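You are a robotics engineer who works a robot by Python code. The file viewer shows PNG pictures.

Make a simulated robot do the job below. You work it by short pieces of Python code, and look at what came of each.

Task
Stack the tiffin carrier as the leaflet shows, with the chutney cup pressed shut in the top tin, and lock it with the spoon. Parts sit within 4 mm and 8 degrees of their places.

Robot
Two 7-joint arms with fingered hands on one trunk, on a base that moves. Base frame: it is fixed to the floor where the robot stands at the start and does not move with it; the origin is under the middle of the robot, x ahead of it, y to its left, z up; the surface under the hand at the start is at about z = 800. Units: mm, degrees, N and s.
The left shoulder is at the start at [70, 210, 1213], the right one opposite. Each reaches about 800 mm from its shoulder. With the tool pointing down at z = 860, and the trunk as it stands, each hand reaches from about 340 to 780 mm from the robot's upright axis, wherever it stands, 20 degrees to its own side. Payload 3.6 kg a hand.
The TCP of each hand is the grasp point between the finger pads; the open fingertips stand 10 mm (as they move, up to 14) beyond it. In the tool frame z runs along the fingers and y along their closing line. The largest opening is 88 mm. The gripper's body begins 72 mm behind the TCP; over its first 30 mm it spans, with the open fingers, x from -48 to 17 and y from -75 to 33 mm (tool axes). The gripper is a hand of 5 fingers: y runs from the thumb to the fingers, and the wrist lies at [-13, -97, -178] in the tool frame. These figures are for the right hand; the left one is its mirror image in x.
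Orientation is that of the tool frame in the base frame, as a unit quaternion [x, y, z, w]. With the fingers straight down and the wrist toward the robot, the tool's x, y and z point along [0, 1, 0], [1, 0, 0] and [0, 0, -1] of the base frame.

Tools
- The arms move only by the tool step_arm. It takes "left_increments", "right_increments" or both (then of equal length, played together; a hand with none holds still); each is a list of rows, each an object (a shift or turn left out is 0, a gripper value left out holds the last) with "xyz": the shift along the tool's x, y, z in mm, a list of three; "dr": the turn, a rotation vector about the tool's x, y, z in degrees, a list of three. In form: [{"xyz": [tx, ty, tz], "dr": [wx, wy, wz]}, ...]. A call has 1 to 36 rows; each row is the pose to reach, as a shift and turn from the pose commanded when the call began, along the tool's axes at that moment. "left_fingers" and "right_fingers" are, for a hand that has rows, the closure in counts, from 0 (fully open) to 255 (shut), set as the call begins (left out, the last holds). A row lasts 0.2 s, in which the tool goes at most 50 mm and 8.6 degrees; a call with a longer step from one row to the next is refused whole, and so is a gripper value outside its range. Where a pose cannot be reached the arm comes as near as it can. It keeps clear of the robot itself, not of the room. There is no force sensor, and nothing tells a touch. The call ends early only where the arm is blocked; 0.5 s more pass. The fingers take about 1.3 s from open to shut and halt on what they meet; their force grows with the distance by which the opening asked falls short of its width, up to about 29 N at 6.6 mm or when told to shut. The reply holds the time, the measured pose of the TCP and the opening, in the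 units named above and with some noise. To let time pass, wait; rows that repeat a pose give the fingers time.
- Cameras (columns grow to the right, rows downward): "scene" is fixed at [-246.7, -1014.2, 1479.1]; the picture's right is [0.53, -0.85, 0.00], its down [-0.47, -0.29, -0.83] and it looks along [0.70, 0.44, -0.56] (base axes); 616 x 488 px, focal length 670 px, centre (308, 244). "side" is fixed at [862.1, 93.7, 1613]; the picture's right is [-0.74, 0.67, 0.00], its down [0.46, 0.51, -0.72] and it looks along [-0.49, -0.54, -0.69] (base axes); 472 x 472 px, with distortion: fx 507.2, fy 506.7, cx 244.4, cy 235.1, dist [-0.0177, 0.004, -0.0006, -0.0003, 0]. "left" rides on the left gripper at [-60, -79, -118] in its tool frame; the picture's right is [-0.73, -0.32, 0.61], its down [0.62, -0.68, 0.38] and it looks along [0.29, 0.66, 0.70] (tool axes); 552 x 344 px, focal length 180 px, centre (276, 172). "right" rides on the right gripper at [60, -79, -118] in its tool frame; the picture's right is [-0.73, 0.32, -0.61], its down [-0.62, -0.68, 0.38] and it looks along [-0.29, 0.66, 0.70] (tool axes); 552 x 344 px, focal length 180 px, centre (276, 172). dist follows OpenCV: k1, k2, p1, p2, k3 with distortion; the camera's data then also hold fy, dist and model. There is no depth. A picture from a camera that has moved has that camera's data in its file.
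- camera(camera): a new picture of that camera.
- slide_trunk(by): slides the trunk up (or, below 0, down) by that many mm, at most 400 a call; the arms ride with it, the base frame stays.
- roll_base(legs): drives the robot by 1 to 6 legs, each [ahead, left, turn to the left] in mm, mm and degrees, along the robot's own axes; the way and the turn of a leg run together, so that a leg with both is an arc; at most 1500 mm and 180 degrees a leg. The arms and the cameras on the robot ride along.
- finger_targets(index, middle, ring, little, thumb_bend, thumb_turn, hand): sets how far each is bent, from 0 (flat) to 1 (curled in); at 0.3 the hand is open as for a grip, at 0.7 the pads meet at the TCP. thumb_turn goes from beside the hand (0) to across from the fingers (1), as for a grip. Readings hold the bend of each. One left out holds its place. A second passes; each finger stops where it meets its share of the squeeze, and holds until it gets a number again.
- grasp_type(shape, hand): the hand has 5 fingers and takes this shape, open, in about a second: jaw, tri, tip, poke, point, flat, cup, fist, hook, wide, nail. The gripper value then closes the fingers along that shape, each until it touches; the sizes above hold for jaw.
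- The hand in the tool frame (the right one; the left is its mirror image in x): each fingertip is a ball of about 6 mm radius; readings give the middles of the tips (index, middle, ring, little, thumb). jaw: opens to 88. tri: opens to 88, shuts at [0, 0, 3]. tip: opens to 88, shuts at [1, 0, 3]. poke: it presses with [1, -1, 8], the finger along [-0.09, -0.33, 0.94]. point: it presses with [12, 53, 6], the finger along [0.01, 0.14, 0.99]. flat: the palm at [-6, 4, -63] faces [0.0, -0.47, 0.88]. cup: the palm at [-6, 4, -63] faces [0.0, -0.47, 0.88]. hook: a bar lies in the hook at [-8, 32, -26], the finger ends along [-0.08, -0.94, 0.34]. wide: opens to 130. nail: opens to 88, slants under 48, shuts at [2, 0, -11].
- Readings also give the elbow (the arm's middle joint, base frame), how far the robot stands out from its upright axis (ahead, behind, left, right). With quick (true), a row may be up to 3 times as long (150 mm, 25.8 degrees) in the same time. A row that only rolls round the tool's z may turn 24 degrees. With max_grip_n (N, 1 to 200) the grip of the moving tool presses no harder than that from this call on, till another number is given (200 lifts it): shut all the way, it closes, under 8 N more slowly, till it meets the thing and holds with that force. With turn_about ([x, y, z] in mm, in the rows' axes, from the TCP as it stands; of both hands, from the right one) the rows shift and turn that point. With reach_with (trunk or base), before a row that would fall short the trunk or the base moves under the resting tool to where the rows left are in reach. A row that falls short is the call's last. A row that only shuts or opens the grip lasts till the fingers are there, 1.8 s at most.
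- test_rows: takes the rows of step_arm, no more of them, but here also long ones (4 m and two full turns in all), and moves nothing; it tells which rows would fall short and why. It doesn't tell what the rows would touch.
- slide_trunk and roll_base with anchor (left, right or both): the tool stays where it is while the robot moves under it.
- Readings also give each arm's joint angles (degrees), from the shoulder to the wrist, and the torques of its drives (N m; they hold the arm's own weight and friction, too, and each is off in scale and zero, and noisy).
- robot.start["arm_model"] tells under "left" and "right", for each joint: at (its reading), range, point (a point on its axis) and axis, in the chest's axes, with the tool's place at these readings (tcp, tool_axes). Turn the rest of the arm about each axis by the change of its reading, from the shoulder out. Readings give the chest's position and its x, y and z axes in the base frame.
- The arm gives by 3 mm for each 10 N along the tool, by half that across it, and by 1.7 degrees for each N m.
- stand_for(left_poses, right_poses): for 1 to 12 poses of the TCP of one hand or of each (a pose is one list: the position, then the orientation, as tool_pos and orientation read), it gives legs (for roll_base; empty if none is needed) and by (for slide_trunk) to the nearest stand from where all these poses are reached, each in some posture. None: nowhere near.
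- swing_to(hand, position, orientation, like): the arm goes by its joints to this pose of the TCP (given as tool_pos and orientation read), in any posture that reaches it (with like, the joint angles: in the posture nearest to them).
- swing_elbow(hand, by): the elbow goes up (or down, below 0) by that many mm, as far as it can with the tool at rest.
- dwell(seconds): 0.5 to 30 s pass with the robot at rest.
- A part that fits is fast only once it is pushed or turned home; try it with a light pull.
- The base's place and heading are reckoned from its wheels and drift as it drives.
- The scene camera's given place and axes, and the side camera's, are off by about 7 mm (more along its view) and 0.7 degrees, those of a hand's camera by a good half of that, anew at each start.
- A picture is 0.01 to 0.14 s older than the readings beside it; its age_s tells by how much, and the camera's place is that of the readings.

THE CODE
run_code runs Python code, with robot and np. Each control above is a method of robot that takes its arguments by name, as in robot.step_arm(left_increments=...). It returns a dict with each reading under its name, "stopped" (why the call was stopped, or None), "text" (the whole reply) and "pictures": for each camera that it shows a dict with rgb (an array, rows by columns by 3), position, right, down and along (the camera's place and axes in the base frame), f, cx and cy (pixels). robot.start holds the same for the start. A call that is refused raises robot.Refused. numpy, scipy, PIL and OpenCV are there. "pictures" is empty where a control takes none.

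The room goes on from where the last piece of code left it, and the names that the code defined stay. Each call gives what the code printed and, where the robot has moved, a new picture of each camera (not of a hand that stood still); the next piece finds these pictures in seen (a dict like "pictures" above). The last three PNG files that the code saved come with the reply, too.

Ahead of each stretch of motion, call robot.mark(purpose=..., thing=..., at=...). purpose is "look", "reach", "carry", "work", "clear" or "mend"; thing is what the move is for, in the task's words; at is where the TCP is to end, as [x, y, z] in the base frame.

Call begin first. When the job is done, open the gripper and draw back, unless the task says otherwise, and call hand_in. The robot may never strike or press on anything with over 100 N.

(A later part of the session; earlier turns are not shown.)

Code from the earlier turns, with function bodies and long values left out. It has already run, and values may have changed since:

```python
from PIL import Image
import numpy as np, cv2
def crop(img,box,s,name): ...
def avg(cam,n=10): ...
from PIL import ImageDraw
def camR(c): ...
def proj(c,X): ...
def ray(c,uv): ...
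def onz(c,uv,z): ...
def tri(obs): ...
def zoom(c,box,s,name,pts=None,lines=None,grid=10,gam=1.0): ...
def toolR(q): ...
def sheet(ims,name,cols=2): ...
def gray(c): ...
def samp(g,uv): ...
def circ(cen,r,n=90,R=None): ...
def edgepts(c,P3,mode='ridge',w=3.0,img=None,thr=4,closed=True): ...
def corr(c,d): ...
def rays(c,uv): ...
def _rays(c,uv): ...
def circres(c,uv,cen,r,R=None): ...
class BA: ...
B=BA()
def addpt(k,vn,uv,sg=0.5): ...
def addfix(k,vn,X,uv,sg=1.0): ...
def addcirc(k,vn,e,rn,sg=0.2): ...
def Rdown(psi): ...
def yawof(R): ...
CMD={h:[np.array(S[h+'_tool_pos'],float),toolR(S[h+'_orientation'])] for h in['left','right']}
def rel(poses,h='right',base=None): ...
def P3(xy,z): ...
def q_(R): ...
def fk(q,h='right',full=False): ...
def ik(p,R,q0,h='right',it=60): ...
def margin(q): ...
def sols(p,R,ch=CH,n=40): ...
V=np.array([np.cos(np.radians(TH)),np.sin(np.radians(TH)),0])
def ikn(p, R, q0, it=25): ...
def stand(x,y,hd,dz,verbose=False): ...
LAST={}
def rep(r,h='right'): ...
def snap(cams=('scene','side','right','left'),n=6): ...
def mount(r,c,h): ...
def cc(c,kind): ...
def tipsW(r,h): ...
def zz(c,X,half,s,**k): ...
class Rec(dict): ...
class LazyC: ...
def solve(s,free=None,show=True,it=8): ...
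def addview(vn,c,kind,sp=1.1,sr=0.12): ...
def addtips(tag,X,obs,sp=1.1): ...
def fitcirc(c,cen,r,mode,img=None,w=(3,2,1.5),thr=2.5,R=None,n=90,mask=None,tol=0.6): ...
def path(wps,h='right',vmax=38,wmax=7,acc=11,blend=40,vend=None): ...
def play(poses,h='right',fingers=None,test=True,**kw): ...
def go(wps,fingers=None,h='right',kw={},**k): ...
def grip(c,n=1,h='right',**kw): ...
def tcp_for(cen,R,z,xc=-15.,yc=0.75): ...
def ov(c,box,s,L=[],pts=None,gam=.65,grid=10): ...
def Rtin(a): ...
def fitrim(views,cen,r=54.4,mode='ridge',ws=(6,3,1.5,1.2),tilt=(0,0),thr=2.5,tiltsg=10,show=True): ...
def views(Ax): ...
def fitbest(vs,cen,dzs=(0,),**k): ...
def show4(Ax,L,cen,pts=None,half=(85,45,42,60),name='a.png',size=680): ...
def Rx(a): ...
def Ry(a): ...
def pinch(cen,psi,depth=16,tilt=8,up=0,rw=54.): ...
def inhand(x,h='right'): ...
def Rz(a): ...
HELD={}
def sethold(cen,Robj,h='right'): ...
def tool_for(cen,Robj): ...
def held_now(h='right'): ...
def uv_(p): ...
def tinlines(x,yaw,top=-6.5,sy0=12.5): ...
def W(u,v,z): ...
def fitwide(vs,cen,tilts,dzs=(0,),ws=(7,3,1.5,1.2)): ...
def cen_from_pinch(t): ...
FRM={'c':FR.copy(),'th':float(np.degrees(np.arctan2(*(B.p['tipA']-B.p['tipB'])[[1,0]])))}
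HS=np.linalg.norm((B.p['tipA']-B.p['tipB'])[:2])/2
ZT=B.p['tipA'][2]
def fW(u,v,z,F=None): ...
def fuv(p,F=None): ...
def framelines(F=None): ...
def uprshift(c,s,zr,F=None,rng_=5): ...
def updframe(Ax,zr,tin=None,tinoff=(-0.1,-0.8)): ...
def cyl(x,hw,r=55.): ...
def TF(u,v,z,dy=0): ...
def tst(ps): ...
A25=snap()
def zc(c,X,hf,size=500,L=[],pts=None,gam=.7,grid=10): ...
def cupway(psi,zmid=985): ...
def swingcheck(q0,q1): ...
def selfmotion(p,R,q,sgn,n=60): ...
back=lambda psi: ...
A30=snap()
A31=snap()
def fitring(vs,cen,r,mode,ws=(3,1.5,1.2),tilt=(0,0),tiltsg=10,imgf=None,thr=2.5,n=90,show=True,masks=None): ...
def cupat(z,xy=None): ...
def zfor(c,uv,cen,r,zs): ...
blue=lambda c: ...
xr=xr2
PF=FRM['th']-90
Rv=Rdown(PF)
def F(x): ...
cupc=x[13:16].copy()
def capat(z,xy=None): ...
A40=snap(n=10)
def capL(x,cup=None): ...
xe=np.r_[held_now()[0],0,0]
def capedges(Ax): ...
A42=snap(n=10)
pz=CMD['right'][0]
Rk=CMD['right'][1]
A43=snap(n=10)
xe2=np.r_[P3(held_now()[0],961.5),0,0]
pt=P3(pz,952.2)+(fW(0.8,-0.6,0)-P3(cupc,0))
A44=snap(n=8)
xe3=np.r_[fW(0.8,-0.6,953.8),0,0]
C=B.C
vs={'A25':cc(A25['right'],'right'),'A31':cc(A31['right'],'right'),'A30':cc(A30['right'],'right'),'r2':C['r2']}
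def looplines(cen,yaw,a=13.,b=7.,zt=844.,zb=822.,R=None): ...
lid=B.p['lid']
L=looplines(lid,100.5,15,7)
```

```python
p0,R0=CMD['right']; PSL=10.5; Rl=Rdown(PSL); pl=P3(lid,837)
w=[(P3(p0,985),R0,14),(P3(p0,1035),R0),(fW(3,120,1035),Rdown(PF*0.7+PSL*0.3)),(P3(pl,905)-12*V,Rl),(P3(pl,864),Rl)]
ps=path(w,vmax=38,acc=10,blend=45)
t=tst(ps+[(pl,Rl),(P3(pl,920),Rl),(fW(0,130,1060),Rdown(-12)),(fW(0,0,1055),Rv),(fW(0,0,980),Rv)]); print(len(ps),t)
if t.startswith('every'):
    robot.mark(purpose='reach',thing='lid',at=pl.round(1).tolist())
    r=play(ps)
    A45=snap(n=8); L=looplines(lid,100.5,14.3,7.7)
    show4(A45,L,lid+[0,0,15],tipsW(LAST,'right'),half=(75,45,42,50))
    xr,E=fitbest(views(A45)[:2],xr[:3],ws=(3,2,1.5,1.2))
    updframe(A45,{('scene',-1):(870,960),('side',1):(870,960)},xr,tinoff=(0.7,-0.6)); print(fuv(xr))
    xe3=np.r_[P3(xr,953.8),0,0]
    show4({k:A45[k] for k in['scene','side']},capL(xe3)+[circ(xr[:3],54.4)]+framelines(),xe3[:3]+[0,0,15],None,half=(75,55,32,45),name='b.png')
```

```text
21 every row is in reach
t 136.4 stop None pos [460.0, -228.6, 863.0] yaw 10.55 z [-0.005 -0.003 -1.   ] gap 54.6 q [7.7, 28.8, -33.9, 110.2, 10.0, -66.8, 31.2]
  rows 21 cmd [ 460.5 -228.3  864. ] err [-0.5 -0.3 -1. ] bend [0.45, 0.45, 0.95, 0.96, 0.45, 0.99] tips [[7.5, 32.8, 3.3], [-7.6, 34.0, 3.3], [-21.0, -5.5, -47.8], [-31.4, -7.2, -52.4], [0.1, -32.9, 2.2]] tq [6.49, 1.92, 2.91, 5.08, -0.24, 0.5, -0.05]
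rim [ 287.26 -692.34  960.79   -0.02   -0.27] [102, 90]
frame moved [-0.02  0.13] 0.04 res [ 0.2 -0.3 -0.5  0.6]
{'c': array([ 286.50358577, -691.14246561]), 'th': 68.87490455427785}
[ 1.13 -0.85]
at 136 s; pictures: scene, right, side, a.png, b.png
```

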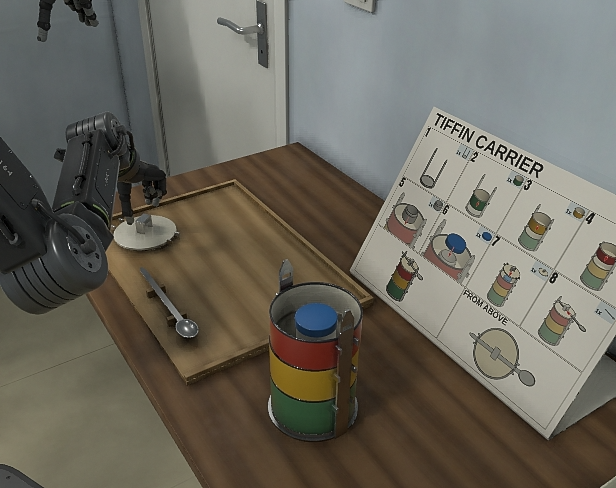

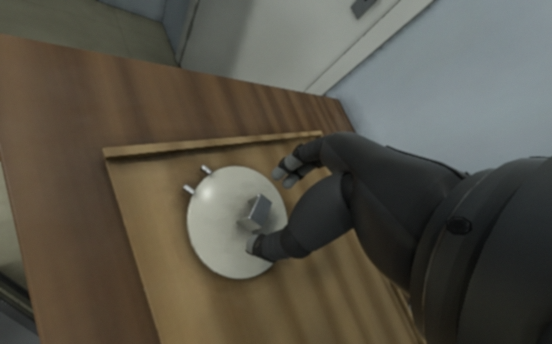

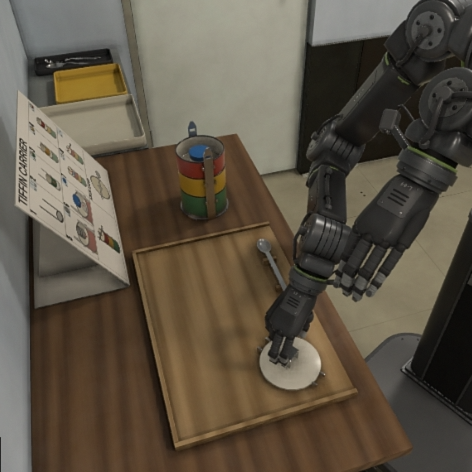

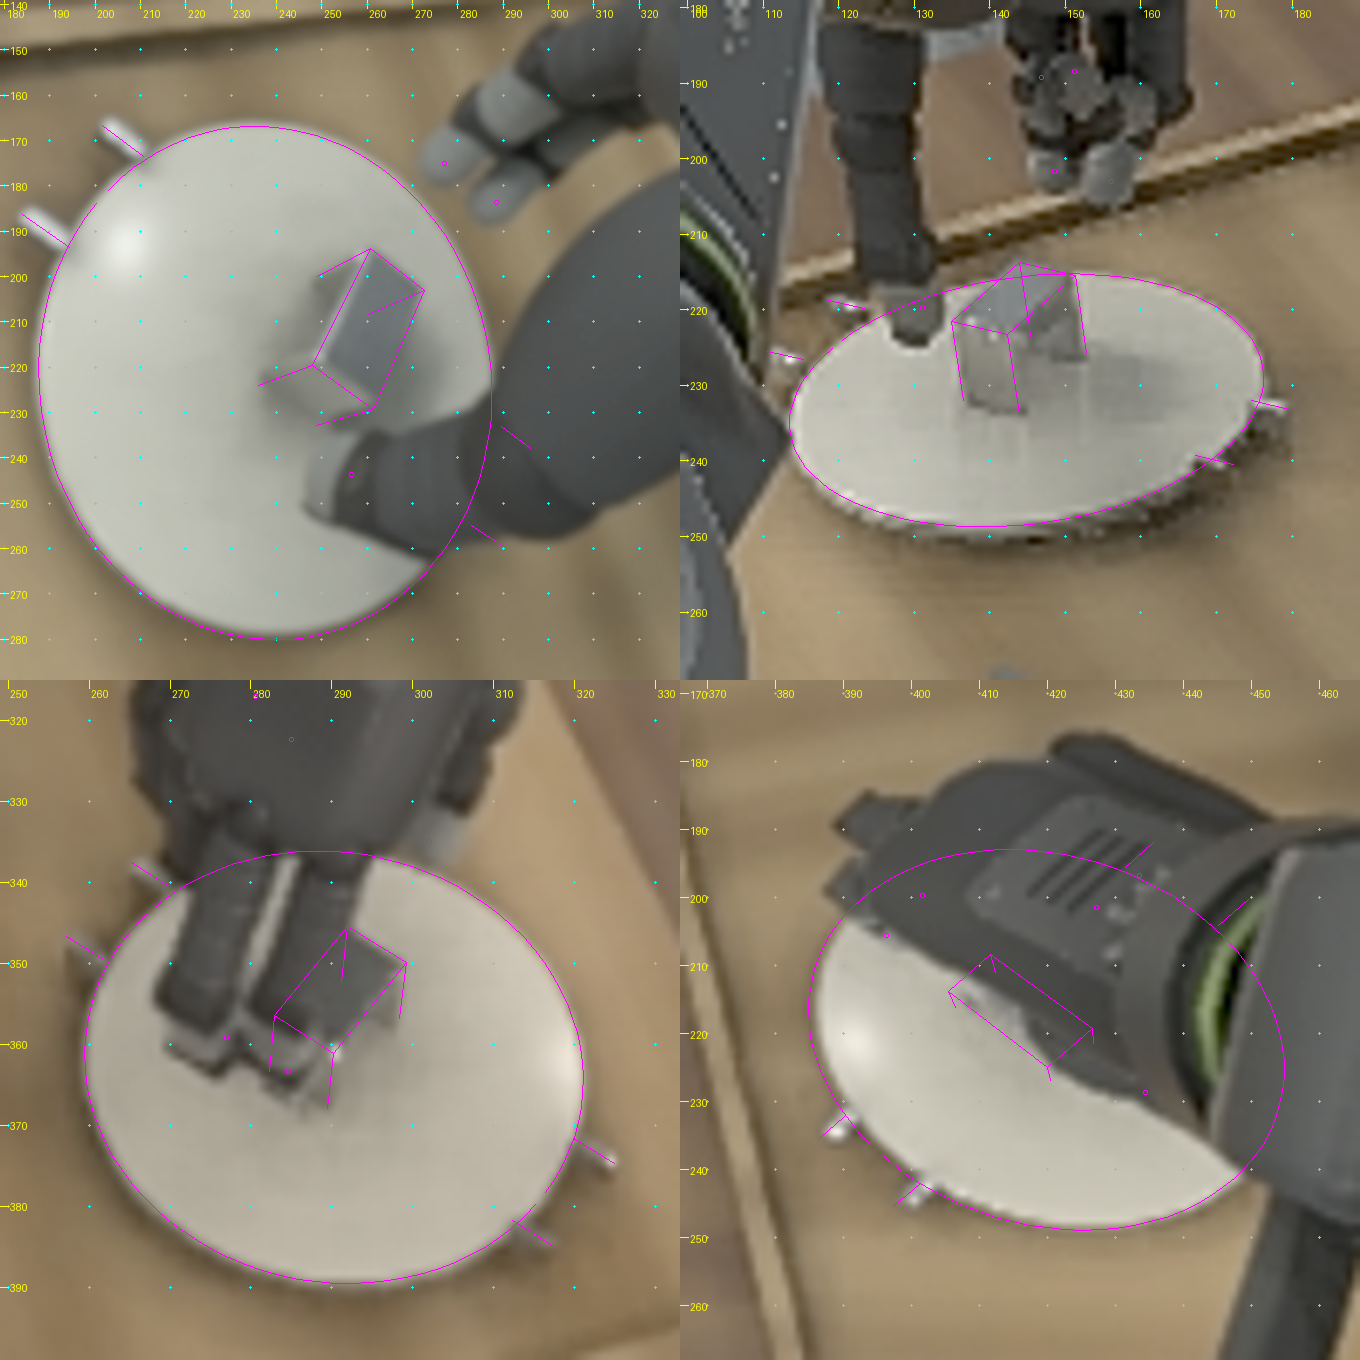

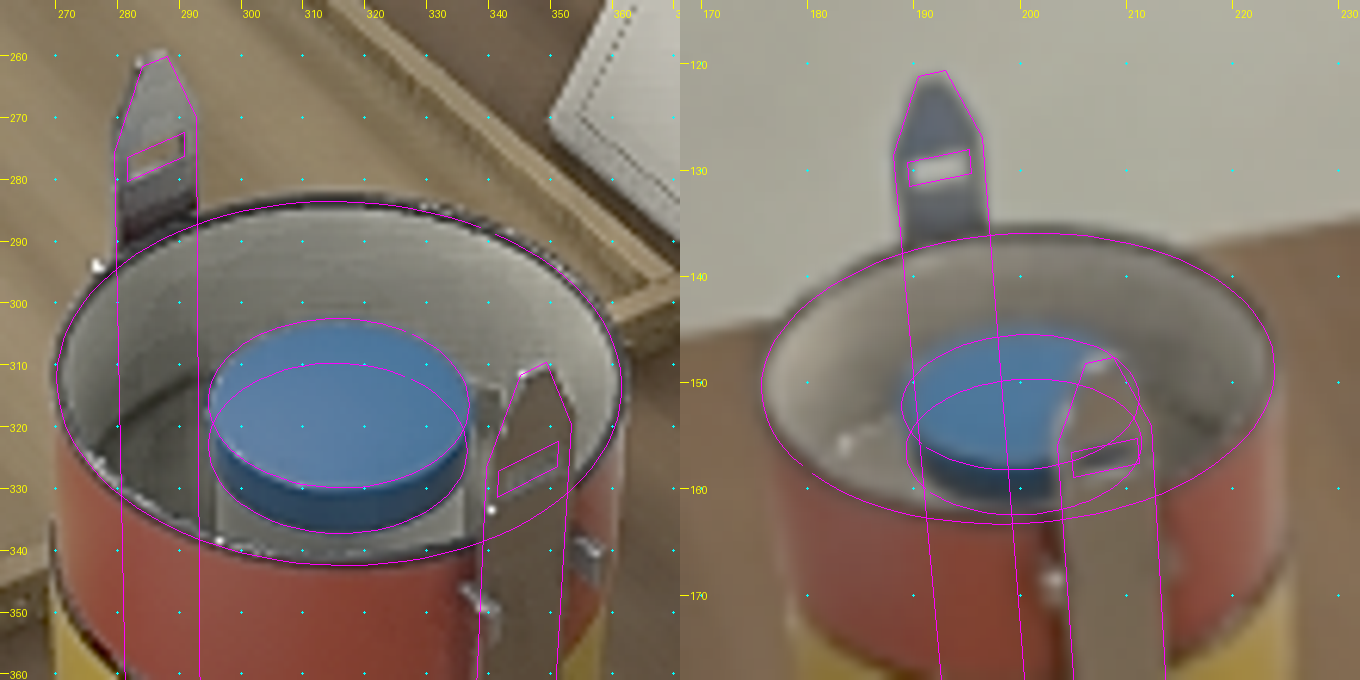

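```python
import inspect
A46=snap()
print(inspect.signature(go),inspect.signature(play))
show4(A46,looplines(lid,100.5,14.3,7.7),lid+[0,0,10],half=(110,50,50,60),name='a.png')
ims=[Image.fromarray(A46[k]['rgb']) for k in A46]
sheet(ims,'b.png')
print(list(B.p.keys()))
```

```text
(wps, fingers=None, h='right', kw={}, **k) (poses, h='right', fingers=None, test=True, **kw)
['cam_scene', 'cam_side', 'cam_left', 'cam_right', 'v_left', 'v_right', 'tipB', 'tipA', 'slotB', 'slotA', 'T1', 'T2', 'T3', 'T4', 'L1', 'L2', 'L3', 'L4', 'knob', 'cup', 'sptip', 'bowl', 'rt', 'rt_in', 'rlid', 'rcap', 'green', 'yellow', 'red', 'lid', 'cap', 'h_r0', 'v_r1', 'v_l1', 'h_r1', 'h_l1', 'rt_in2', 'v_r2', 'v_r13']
at 136 s; pictures: a.png, b.png
```

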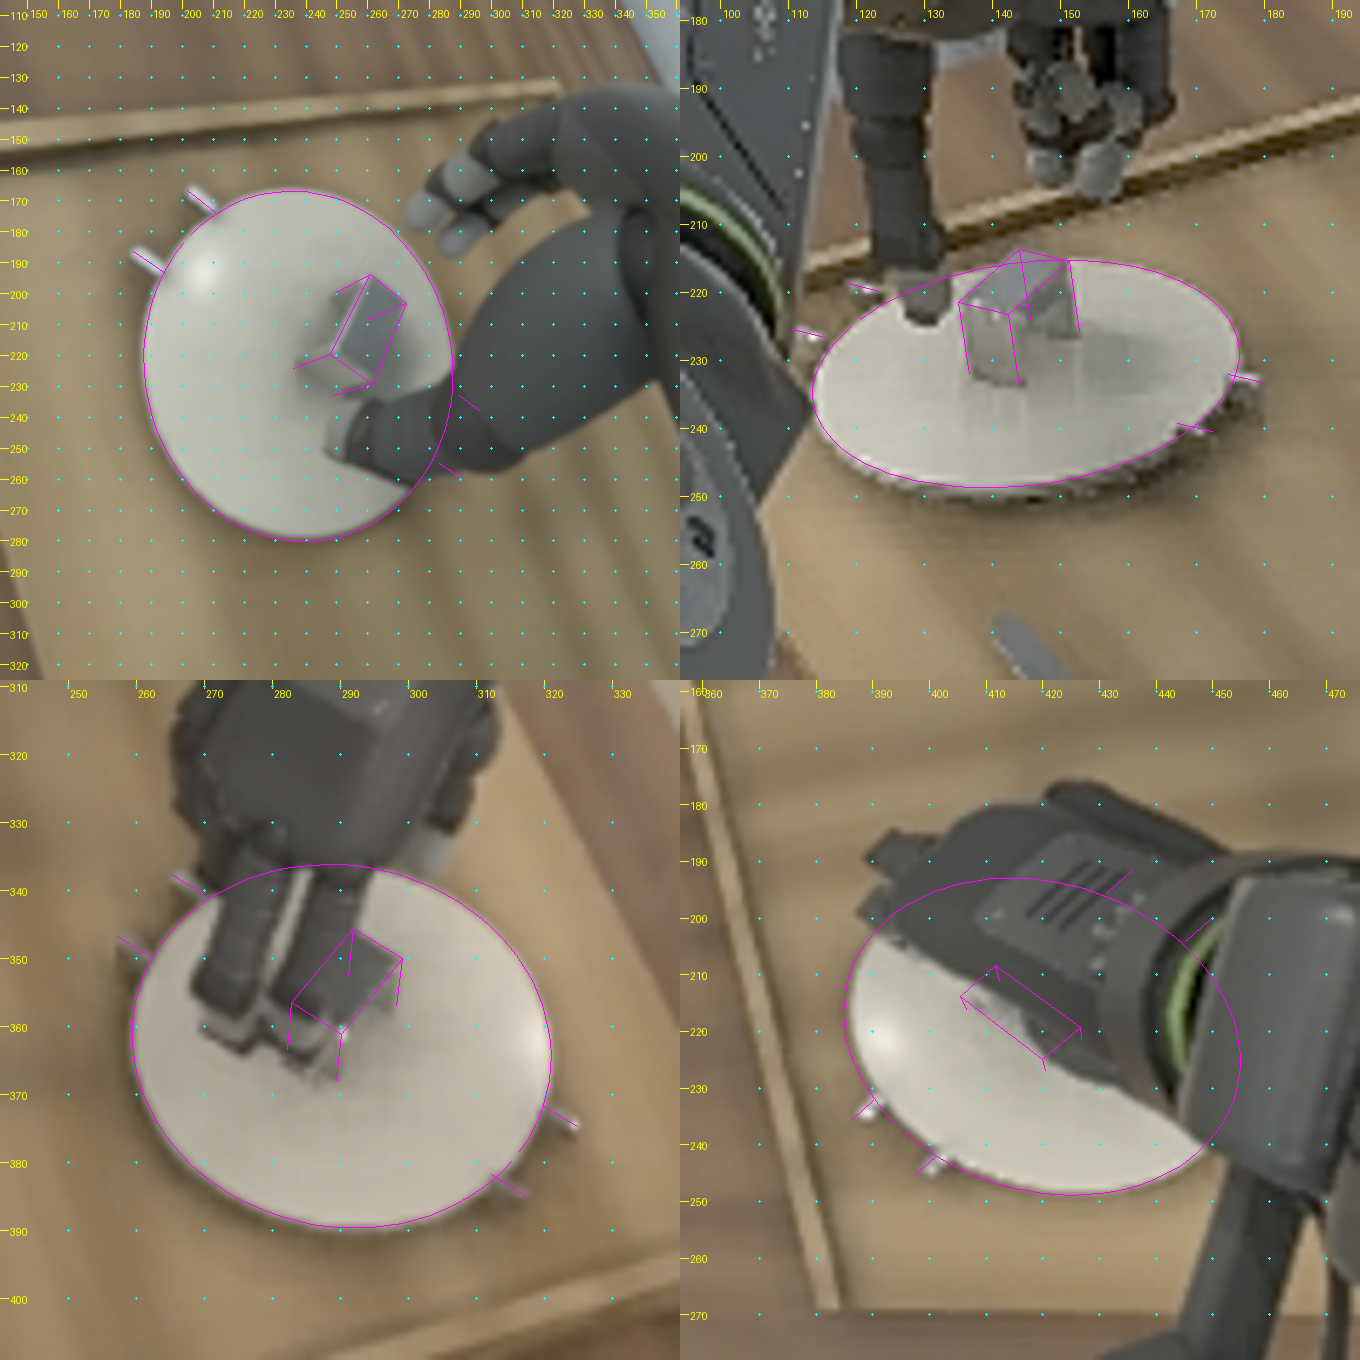

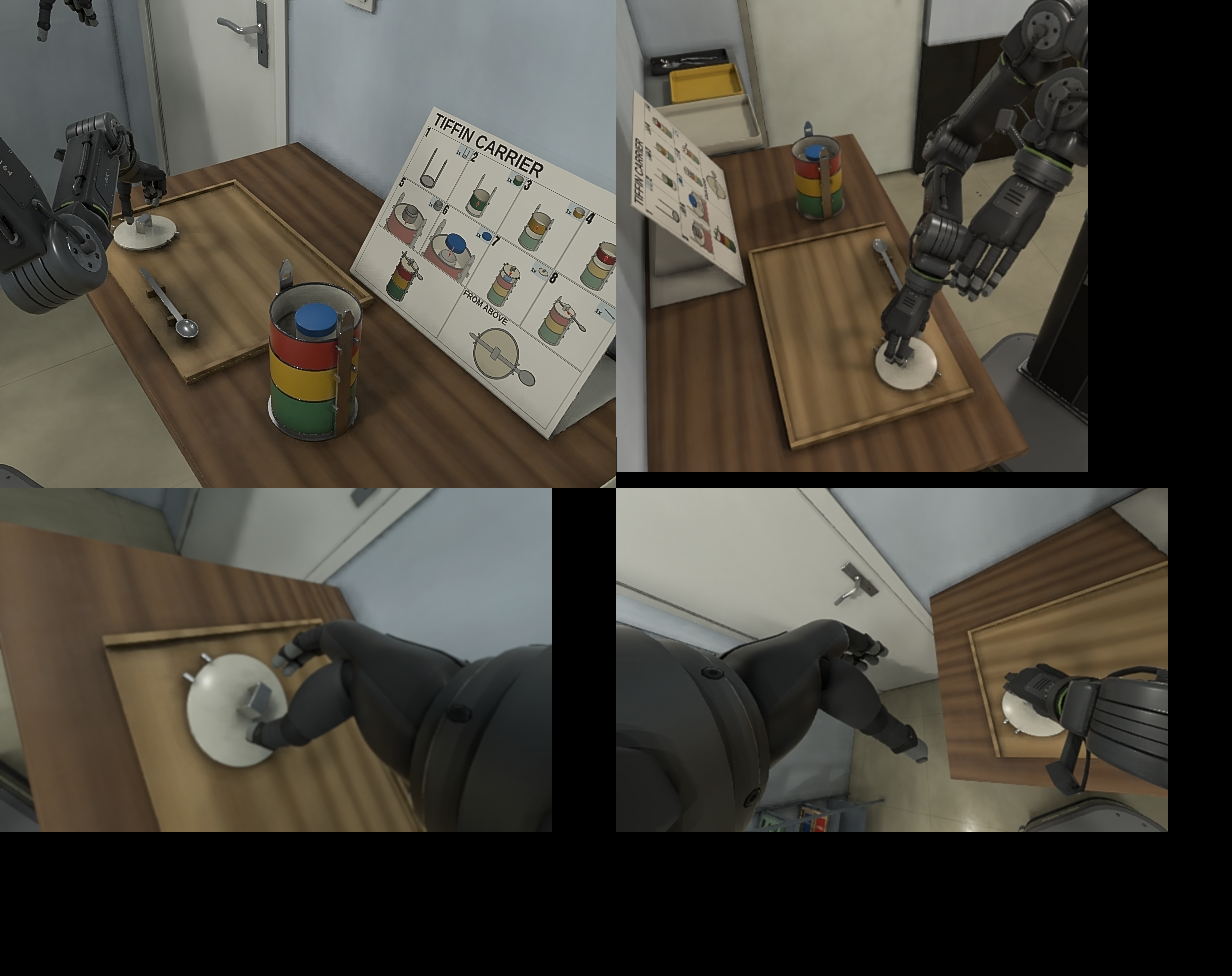

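```python
print(LAST['right_fingertips'])
robot.mark(purpose='reach',thing='lid',at=[float(v) for v in pl])
go([(pl,Rdown(10.5),14)],fingers=120)
grip(255,1,max_grip_n=12)
A47=snap()
print(tipsW(LAST,'right').round(1))
show4(A47,looplines(lid,100.5,14.3,7.7),lid+[0,0,10],pts=tipsW(LAST,'right'),half=(90,45,45,60),name='a.png')
```

```text
[[7.5, 32.8, 3.3], [-7.6, 34.0, 3.3], [-21.0, -5.5, -47.8], [-31.4, -7.2, -52.4], [0.1, -32.9, 2.2]]
t 137.5 stop None pos [460.3, -228.5, 836.2] yaw 10.55 z [-0.003 -0.    -1.   ] gap 45.7 q [6.9, 27.6, -34.6, 105.5, 8.4, -62.1, 31.1]
  rows 4 cmd [ 460.5 -228.3  837. ] err [-0.2 -0.2 -0.8] bend [0.49, 0.49, 0.95, 0.96, 0.5, 1.0] tips [[7.4, 28.8, 3.7], [-7.0, 29.1, 3.1], [-21.3, -6.1, -46.8], [-31.4, -7.2, -52.4], [-0.4, -29.6, 2.7]] tq [6.56, 1.67, 2.67, 5.04, -0.23, 0.5, -0.02]
t 139.4 stop None pos [460.5, -228.5, 836.1] yaw 10.55 z [-0.003 -0.003 -1.   ] gap 23.3 q [6.9, 27.6, -34.6, 105.5, 8.4, -62.0, 31.1]
  rows 1 cmd [ 460.5 -228.3  837. ] err [-0.  -0.2 -0.9] bend [0.6, 0.61, 0.98, 0.99, 0.58, 1.0] tips [[7.9, 17.3, 3.8], [-7.7, 16.5, 3.6], [-20.9, -6.5, -51.1], [-30.1, -6.5, -55.8], [0.4, -18.8, 2.6]] tq [6.16, 2.14, 2.88, 5.56, -0.17, 0.43, -0.03]
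[[ 476.1 -217.6  832.2]
 [ 478.1 -233.1  832.5]
 [ 458.1 -250.1  887.3]
 [ 459.8 -259.1  892. ]
 [ 441.9 -231.6  833.6]]
at 139 s; pictures: scene, right, side, a.png
```

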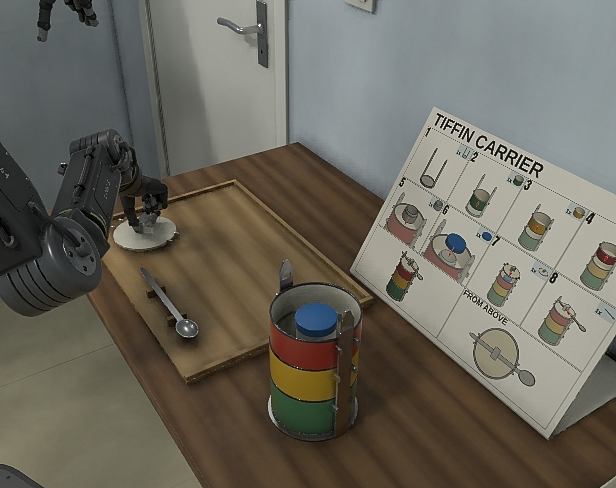

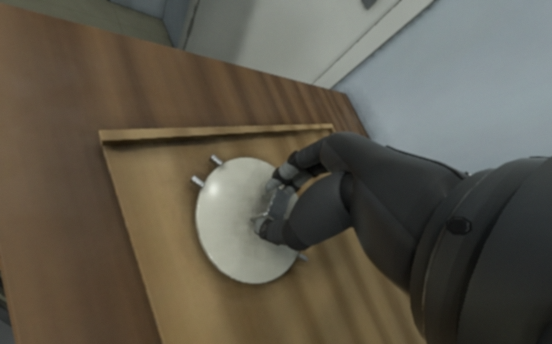

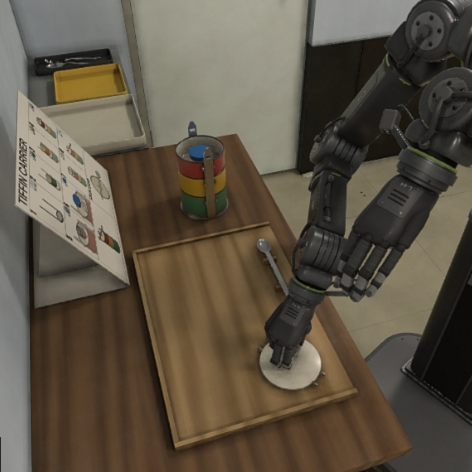

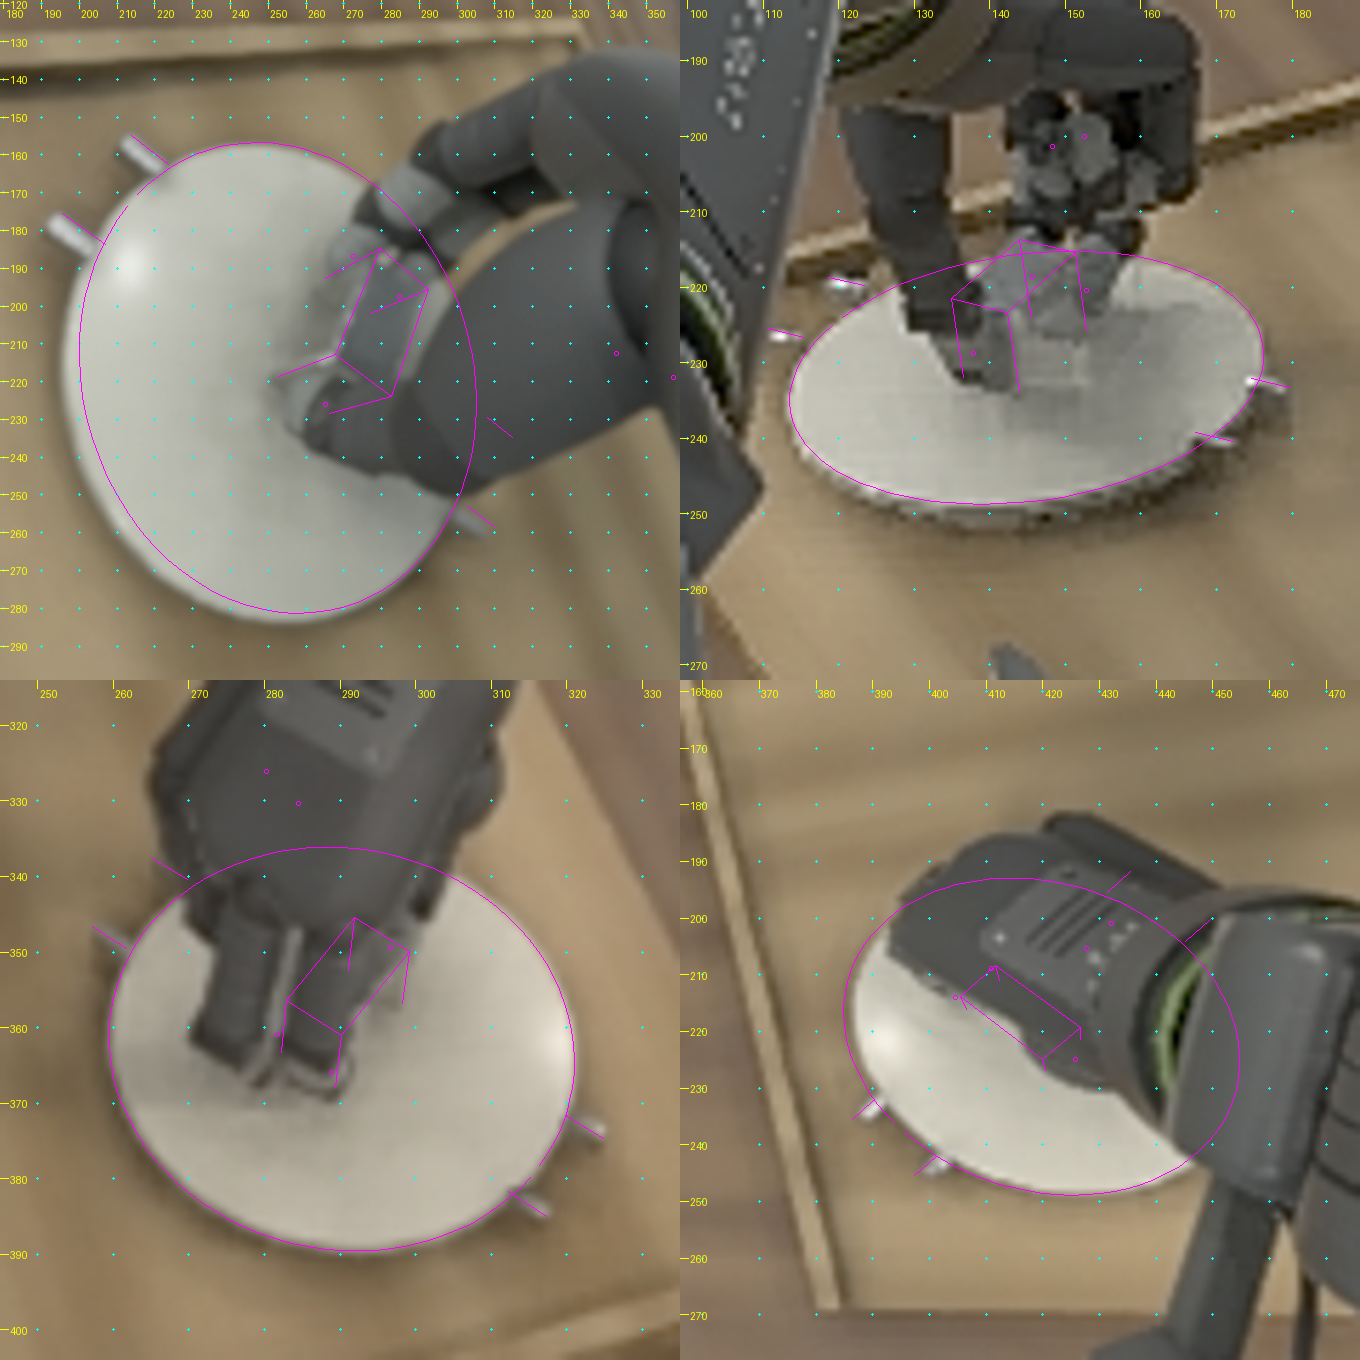

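```python
blue=lambda c:c['f32'][:,:,2]
vs=views(A47)
x,E=fitring([vs[0],vs[1],vs[3]],lid,55.2,'in',imgf=blue)
xh,Eh=fitring([vs[2]],lid+[0,0,0],55.2,'in',ws=(5,3,1.5),imgf=blue,tiltsg=0.3)
print(lid)
sethold(lid,Rz(100.5))
print(HELD)
# lid centre in hand-camera coordinates
def incam(c,X): return np.array([c['right'],c['down'],c['along']])@(np.array(X)-np.array(c['position']))
print(incam(vs[2],xh[:3]))
hov=TF(0.3,0,1022); print(hov[0],yawof(hov[1]))
p0,R0=CMD['right']
wps=[(p0+[0,0,85],R0),(TF(0,130,1045)[0],hov[1]),(TF(0.3,0,1040)[0],hov[1]),(hov[0],hov[1],14)]
ps=path(wps); print(len(ps),tst(ps))
```

```text
ring [ 459.84 -228.44  816.74   -0.16   -0.1 ] [74, 73, 10]
ring [ 458.08 -227.46  816.26   -0.3    -0.54] [66]
[ 460.50268416 -228.29281765  816.87684383]
{'c': array([-0.        ,  0.        , 20.12315617]), 'R': array([[ 1., -0.,  0.],
       [-0., -1., -0.],
       [-0., -0., -1.]])}
[-14.49927138  36.83624012 164.21248913]
[ 286.7834245  -691.25058723 1042.12315617] -21.125095445722177
20 every row is in reach
at 139 s; pictures: scene, side
```

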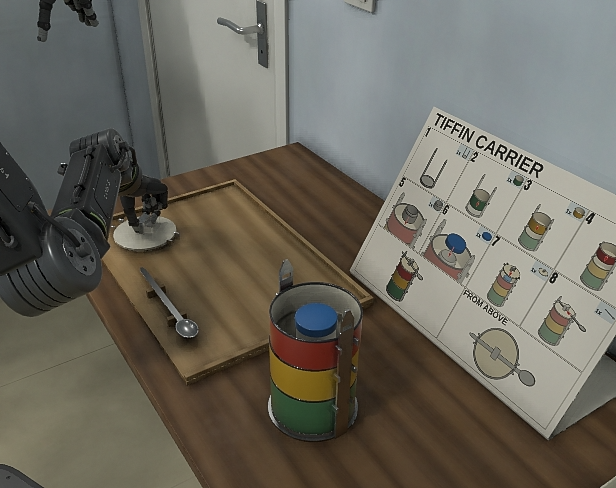

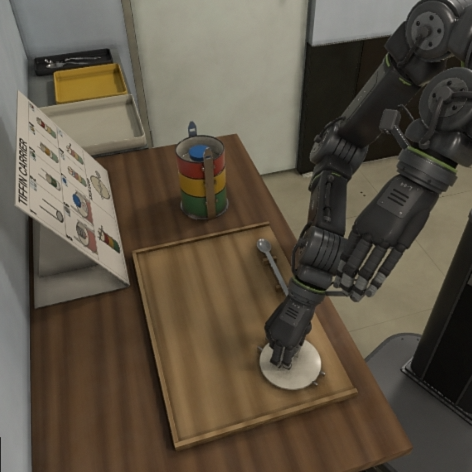

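```python
hov=TF(0.3,0,1018)
wps=[(p0+[0,0,85],R0),(TF(0,130,1045)[0],hov[1]),(TF(0.3,0,1040)[0],hov[1]),(hov[0],hov[1],14)]
robot.mark(purpose='carry',thing='lid',at=[float(v) for v in hov[0]])
go(wps)
A48=snap(n=8)
cen,Ro=held_now()
vs=views(A48)
x,E=fitring(vs[:2],cen,55.2,'in',imgf=blue,ws=(4,2,1.2))
print('fuv',fuv(x))
xh,Eh=fitring([vs[2]],cen,55.2,'in',ws=(5,3,1.5),imgf=blue,tiltsg=1)
print(incam(vs[2],xh[:3]),fuv(xh))
show4(A48,looplines(x[:3],0,14.3,7.7,R=Rtin(x[3:])@Rz(FRM['th']))+framelines(),cen+[0,0,-10],half=(100,75,50,60),name='a.png')
```

```text
t 143.9 stop None pos [286.8, -691.0, 1038.3] yaw -21.1 z [ 0.  0. -1.] gap 23.6 q [-50.1, 46.9, 64.3, 109.2, 66.1, -66.1, 0.7]
  rows 20 cmd [ 286.8 -691.3 1038.1] err [0.  0.3 0.2] bend [0.61, 0.61, 1.0, 1.0, 0.58, 1.0] tips [[7.6, 16.0, 2.6], [-8.5, 15.2, 3.3], [-21.2, -3.1, -55.3], [-30.8, -4.3, -59.0], [0.4, -18.8, 2.6]] tq [-0.41, 7.48, 5.71, 2.69, -0.02, 0.61, 0.03]
ring [ 289.79 -689.78 1016.21    0.24   -0.56] [74, 34]
fuv [2.58 2.45]
ring [ 286.07 -690.9  1019.32   -2.65   -2.66] [54]
[-14.36963279  36.91159821 164.02266386] [-0.49  0.07]
at 144 s; pictures: scene, right, side, a.png
```

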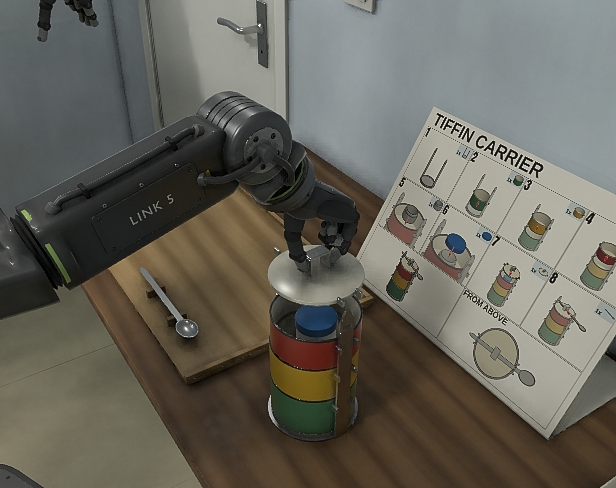

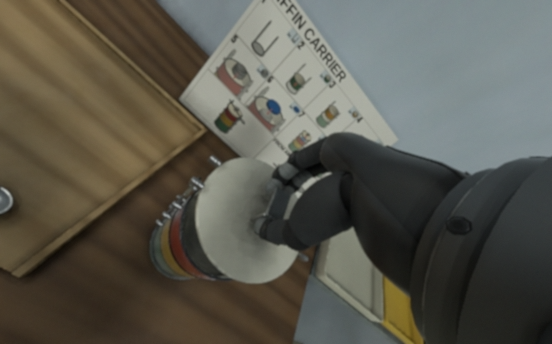

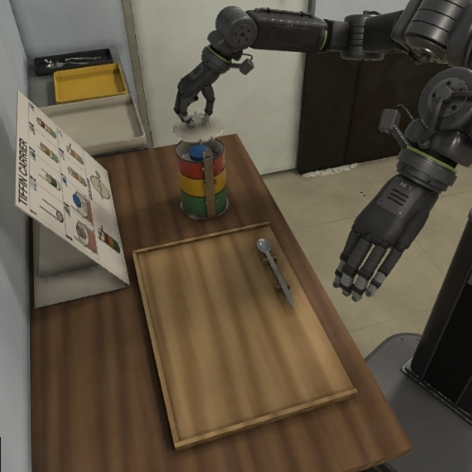

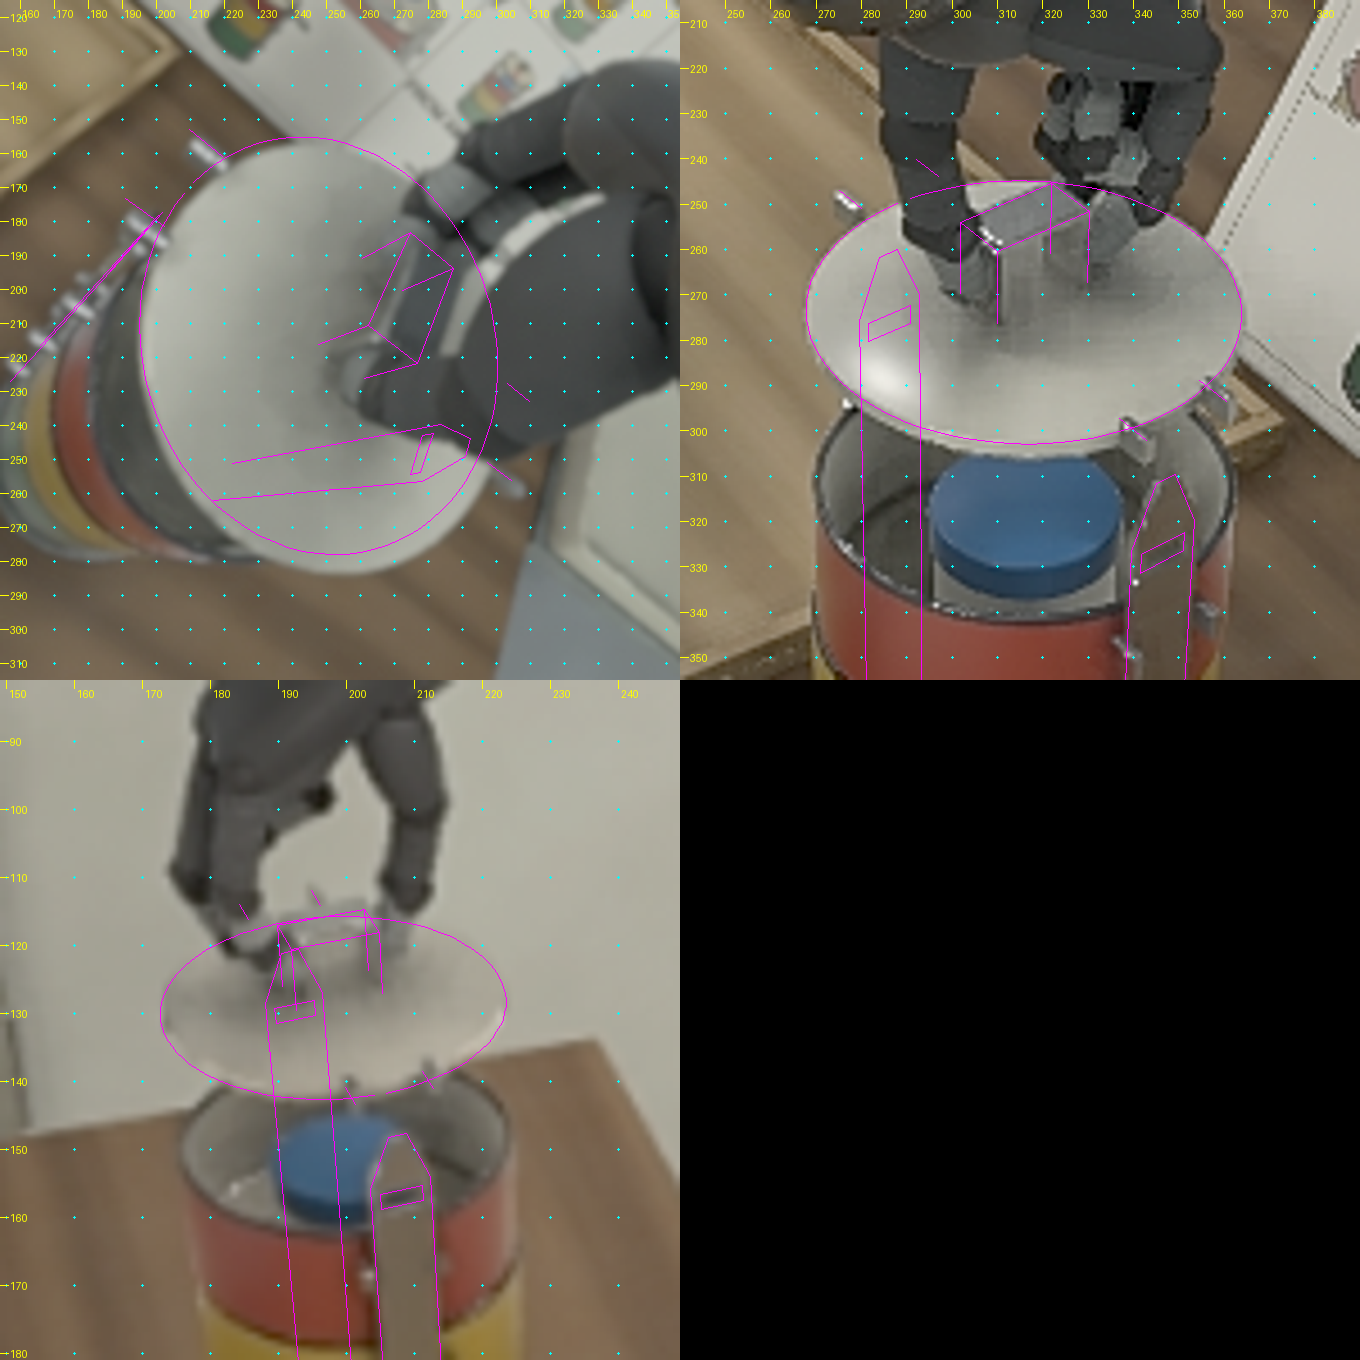

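```python
sc,sd,rc=vs[:3]
Ll=looplines(cen,FRM['th'],14.3,7.7)+[circ(cen-[0,0,4],55.2,90,np.eye(3))]
tipA=fW(0,HS,ZT); tipB=fW(0,-HS,ZT)
sheet([zc(rc,tipA,35,680,gam=.8),zc(rc,tipA,35,680,Ll+framelines(),gam=.8),zc(sc,cen,55,680,Ll+framelines(),gam=1),zc(sd,cen,32,680,Ll+framelines(),gam=1.3)],'a.png')
print(fuv(np.array(rc['position'])),rc['position'])
```

```text
[-78.58  61.05] [ 235.20730674 -605.87760972 1155.90704499]
at 144 s; pictures: a.png
```

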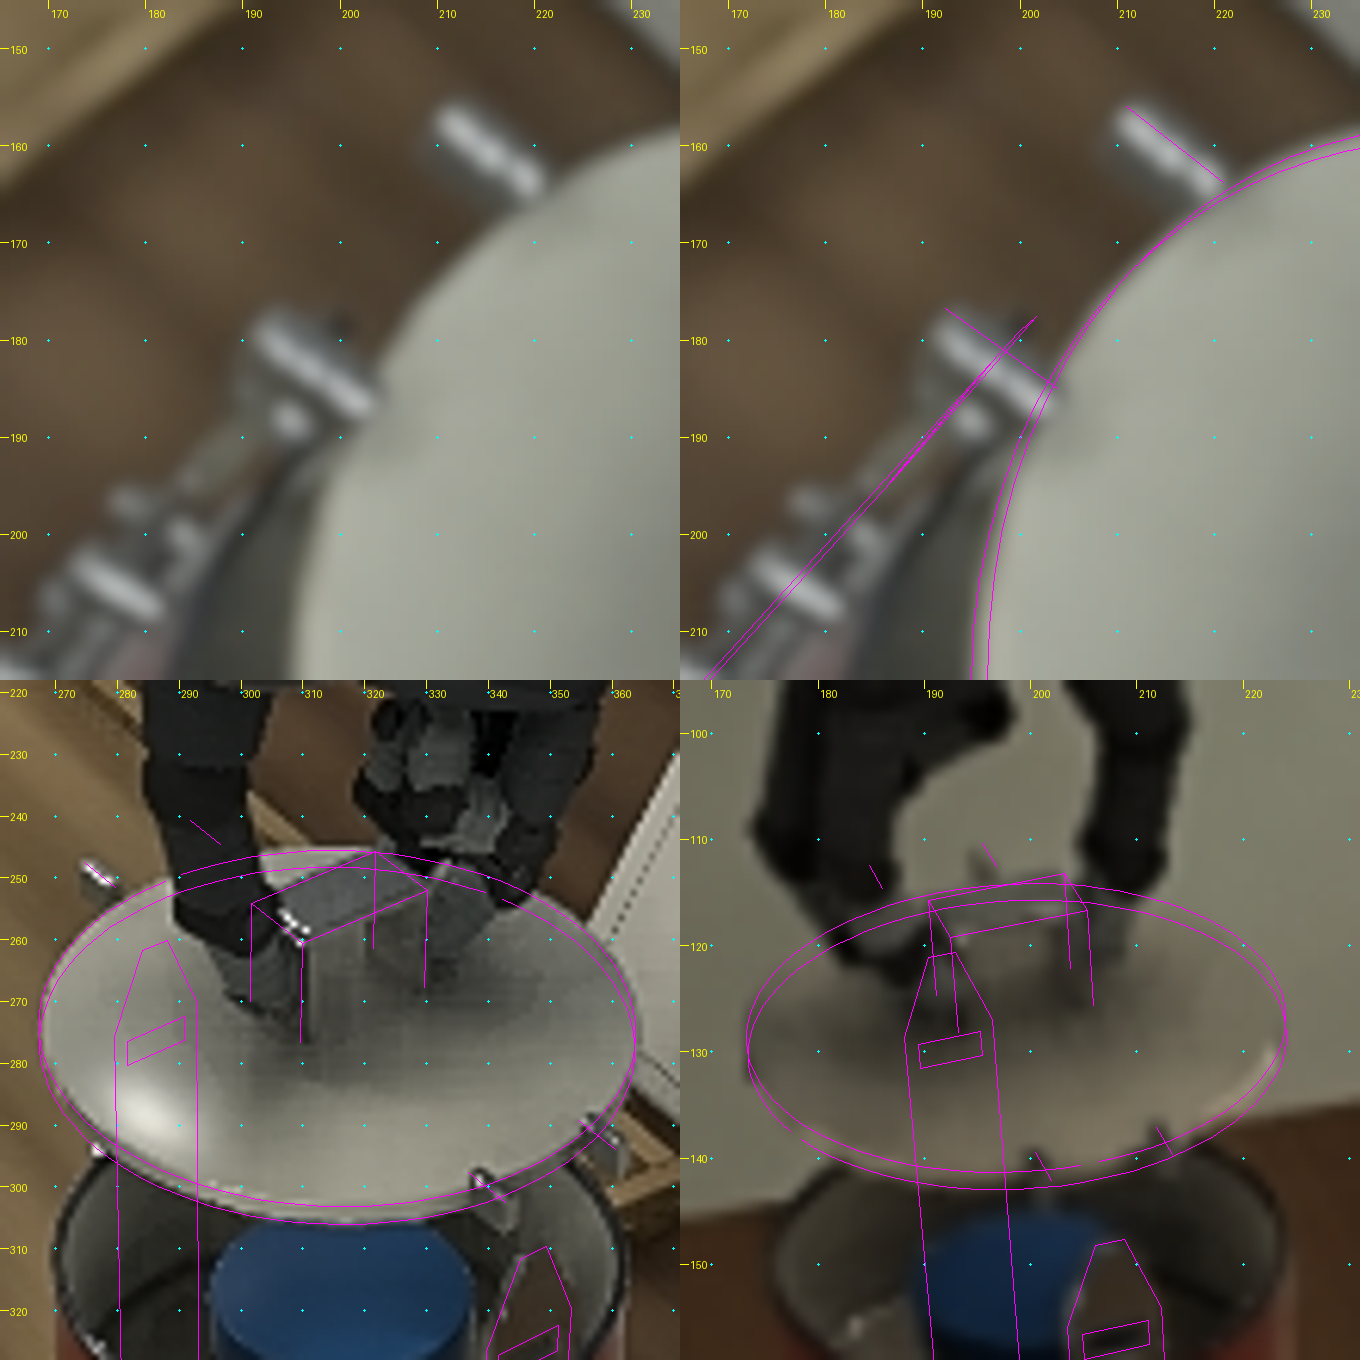

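```python
import cv2
def fax():
    t=np.radians(FRM['th']); return np.array([np.sin(t),-np.cos(t),0]),np.array([np.cos(t),np.sin(t),0])
Uf,Vf=fax(); print(Uf,fW(1,0,0)-fW(0,0,0),Vf,fW(0,1,0)-fW(0,0,0))
def rect(c,O,e1,e2,r1,r2,s=8,gam=.7,L=[],grid=10,lab=True):
    """picture of plane O+a*e1+b*e2, a to the right, b up"""
    a=np.arange(r1[0],r1[1],1/s); b=np.arange(r2[1],r2[0],-1/s); aa,bb=np.meshgrid(a,b)
    X=np.array(O)+aa[...,None]*np.array(e1)+bb[...,None]*np.array(e2); uv=proj(c,X.reshape(-1,3)).reshape(*aa.shape,2).astype(np.float32)
    src=c['f32'] if 'f32' in c else c['rgb'].astype(np.float32)
    im=cv2.remap(src.astype(np.float32),uv[...,0]-PXO,uv[...,1]-PXO,cv2.INTER_CUBIC)
    out=Image.fromarray((255*np.clip(im/255,0,1)**gam).astype(np.uint8)); d=ImageDraw.Draw(out)
    for x in np.arange(np.ceil(r1[0]/grid)*grid,r1[1],grid):
        d.text(((x-r1[0])*s+2,2),'%g'%x,fill=(255,255,0)); d.line([((x-r1[0])*s,0),((x-r1[0])*s,10)],fill=(255,255,0))
        for y in np.arange(np.ceil(r2[0]/grid)*grid,r2[1],grid):
            X_,Y_=(x-r1[0])*s,(r2[1]-y)*s; d.point([(X_,Y_),(X_+1,Y_),(X_-1,Y_),(X_,Y_+1),(X_,Y_-1)],fill=(0,255,255))
    for y in np.arange(np.ceil(r2[0]/grid)*grid,r2[1],grid): d.text((2,(r2[1]-y)*s-5),'%g'%y,fill=(255,255,0))
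    n=np.cross(e1,e2); C=np.array(c['position'])
    for l in L:
        l=np.array(l); t=((np.array(O)-C)@n)/((l-C)@n); Y=C+(l-C)*t[:,None]-np.array(O)
        d.line([((p@e1-r1[0])*s,(r2[1]-p@e2)*s) for p in Y],fill=(255,0,255))
    return out,im,a,b
```

```text
[ 0.93279577 -0.36040541  0.        ] [ 0.93279577 -0.36040541  0.        ] [0.36040541 0.93279577 0.        ] [0.36040541 0.93279577 0.        ]
at 144 s; pictures: none, as the robot has not moved
```

```python
PXO=0.5 if '0.5' in inspect.getsource(samp) or '.5' in inspect.getsource(samp) else 0.
O=fW(0,0,0)
o1,im1,a1,b1=rect(rc,O,Vf,np.array([0,0,1.]),(35,80),(900,1060),s=8,gam=.6)
o2,_,_,_=rect(rc,O,Vf,np.array([0,0,1.]),(35,80),(900,1060),s=8,gam=.6,L=Ll+framelines()+[circ(fW(1.1,-.85,960.8),55.2,90,np.eye(3))])
sheet([o1,o2],'a.png')
```

```text
at 144 s; pictures: a.png
```

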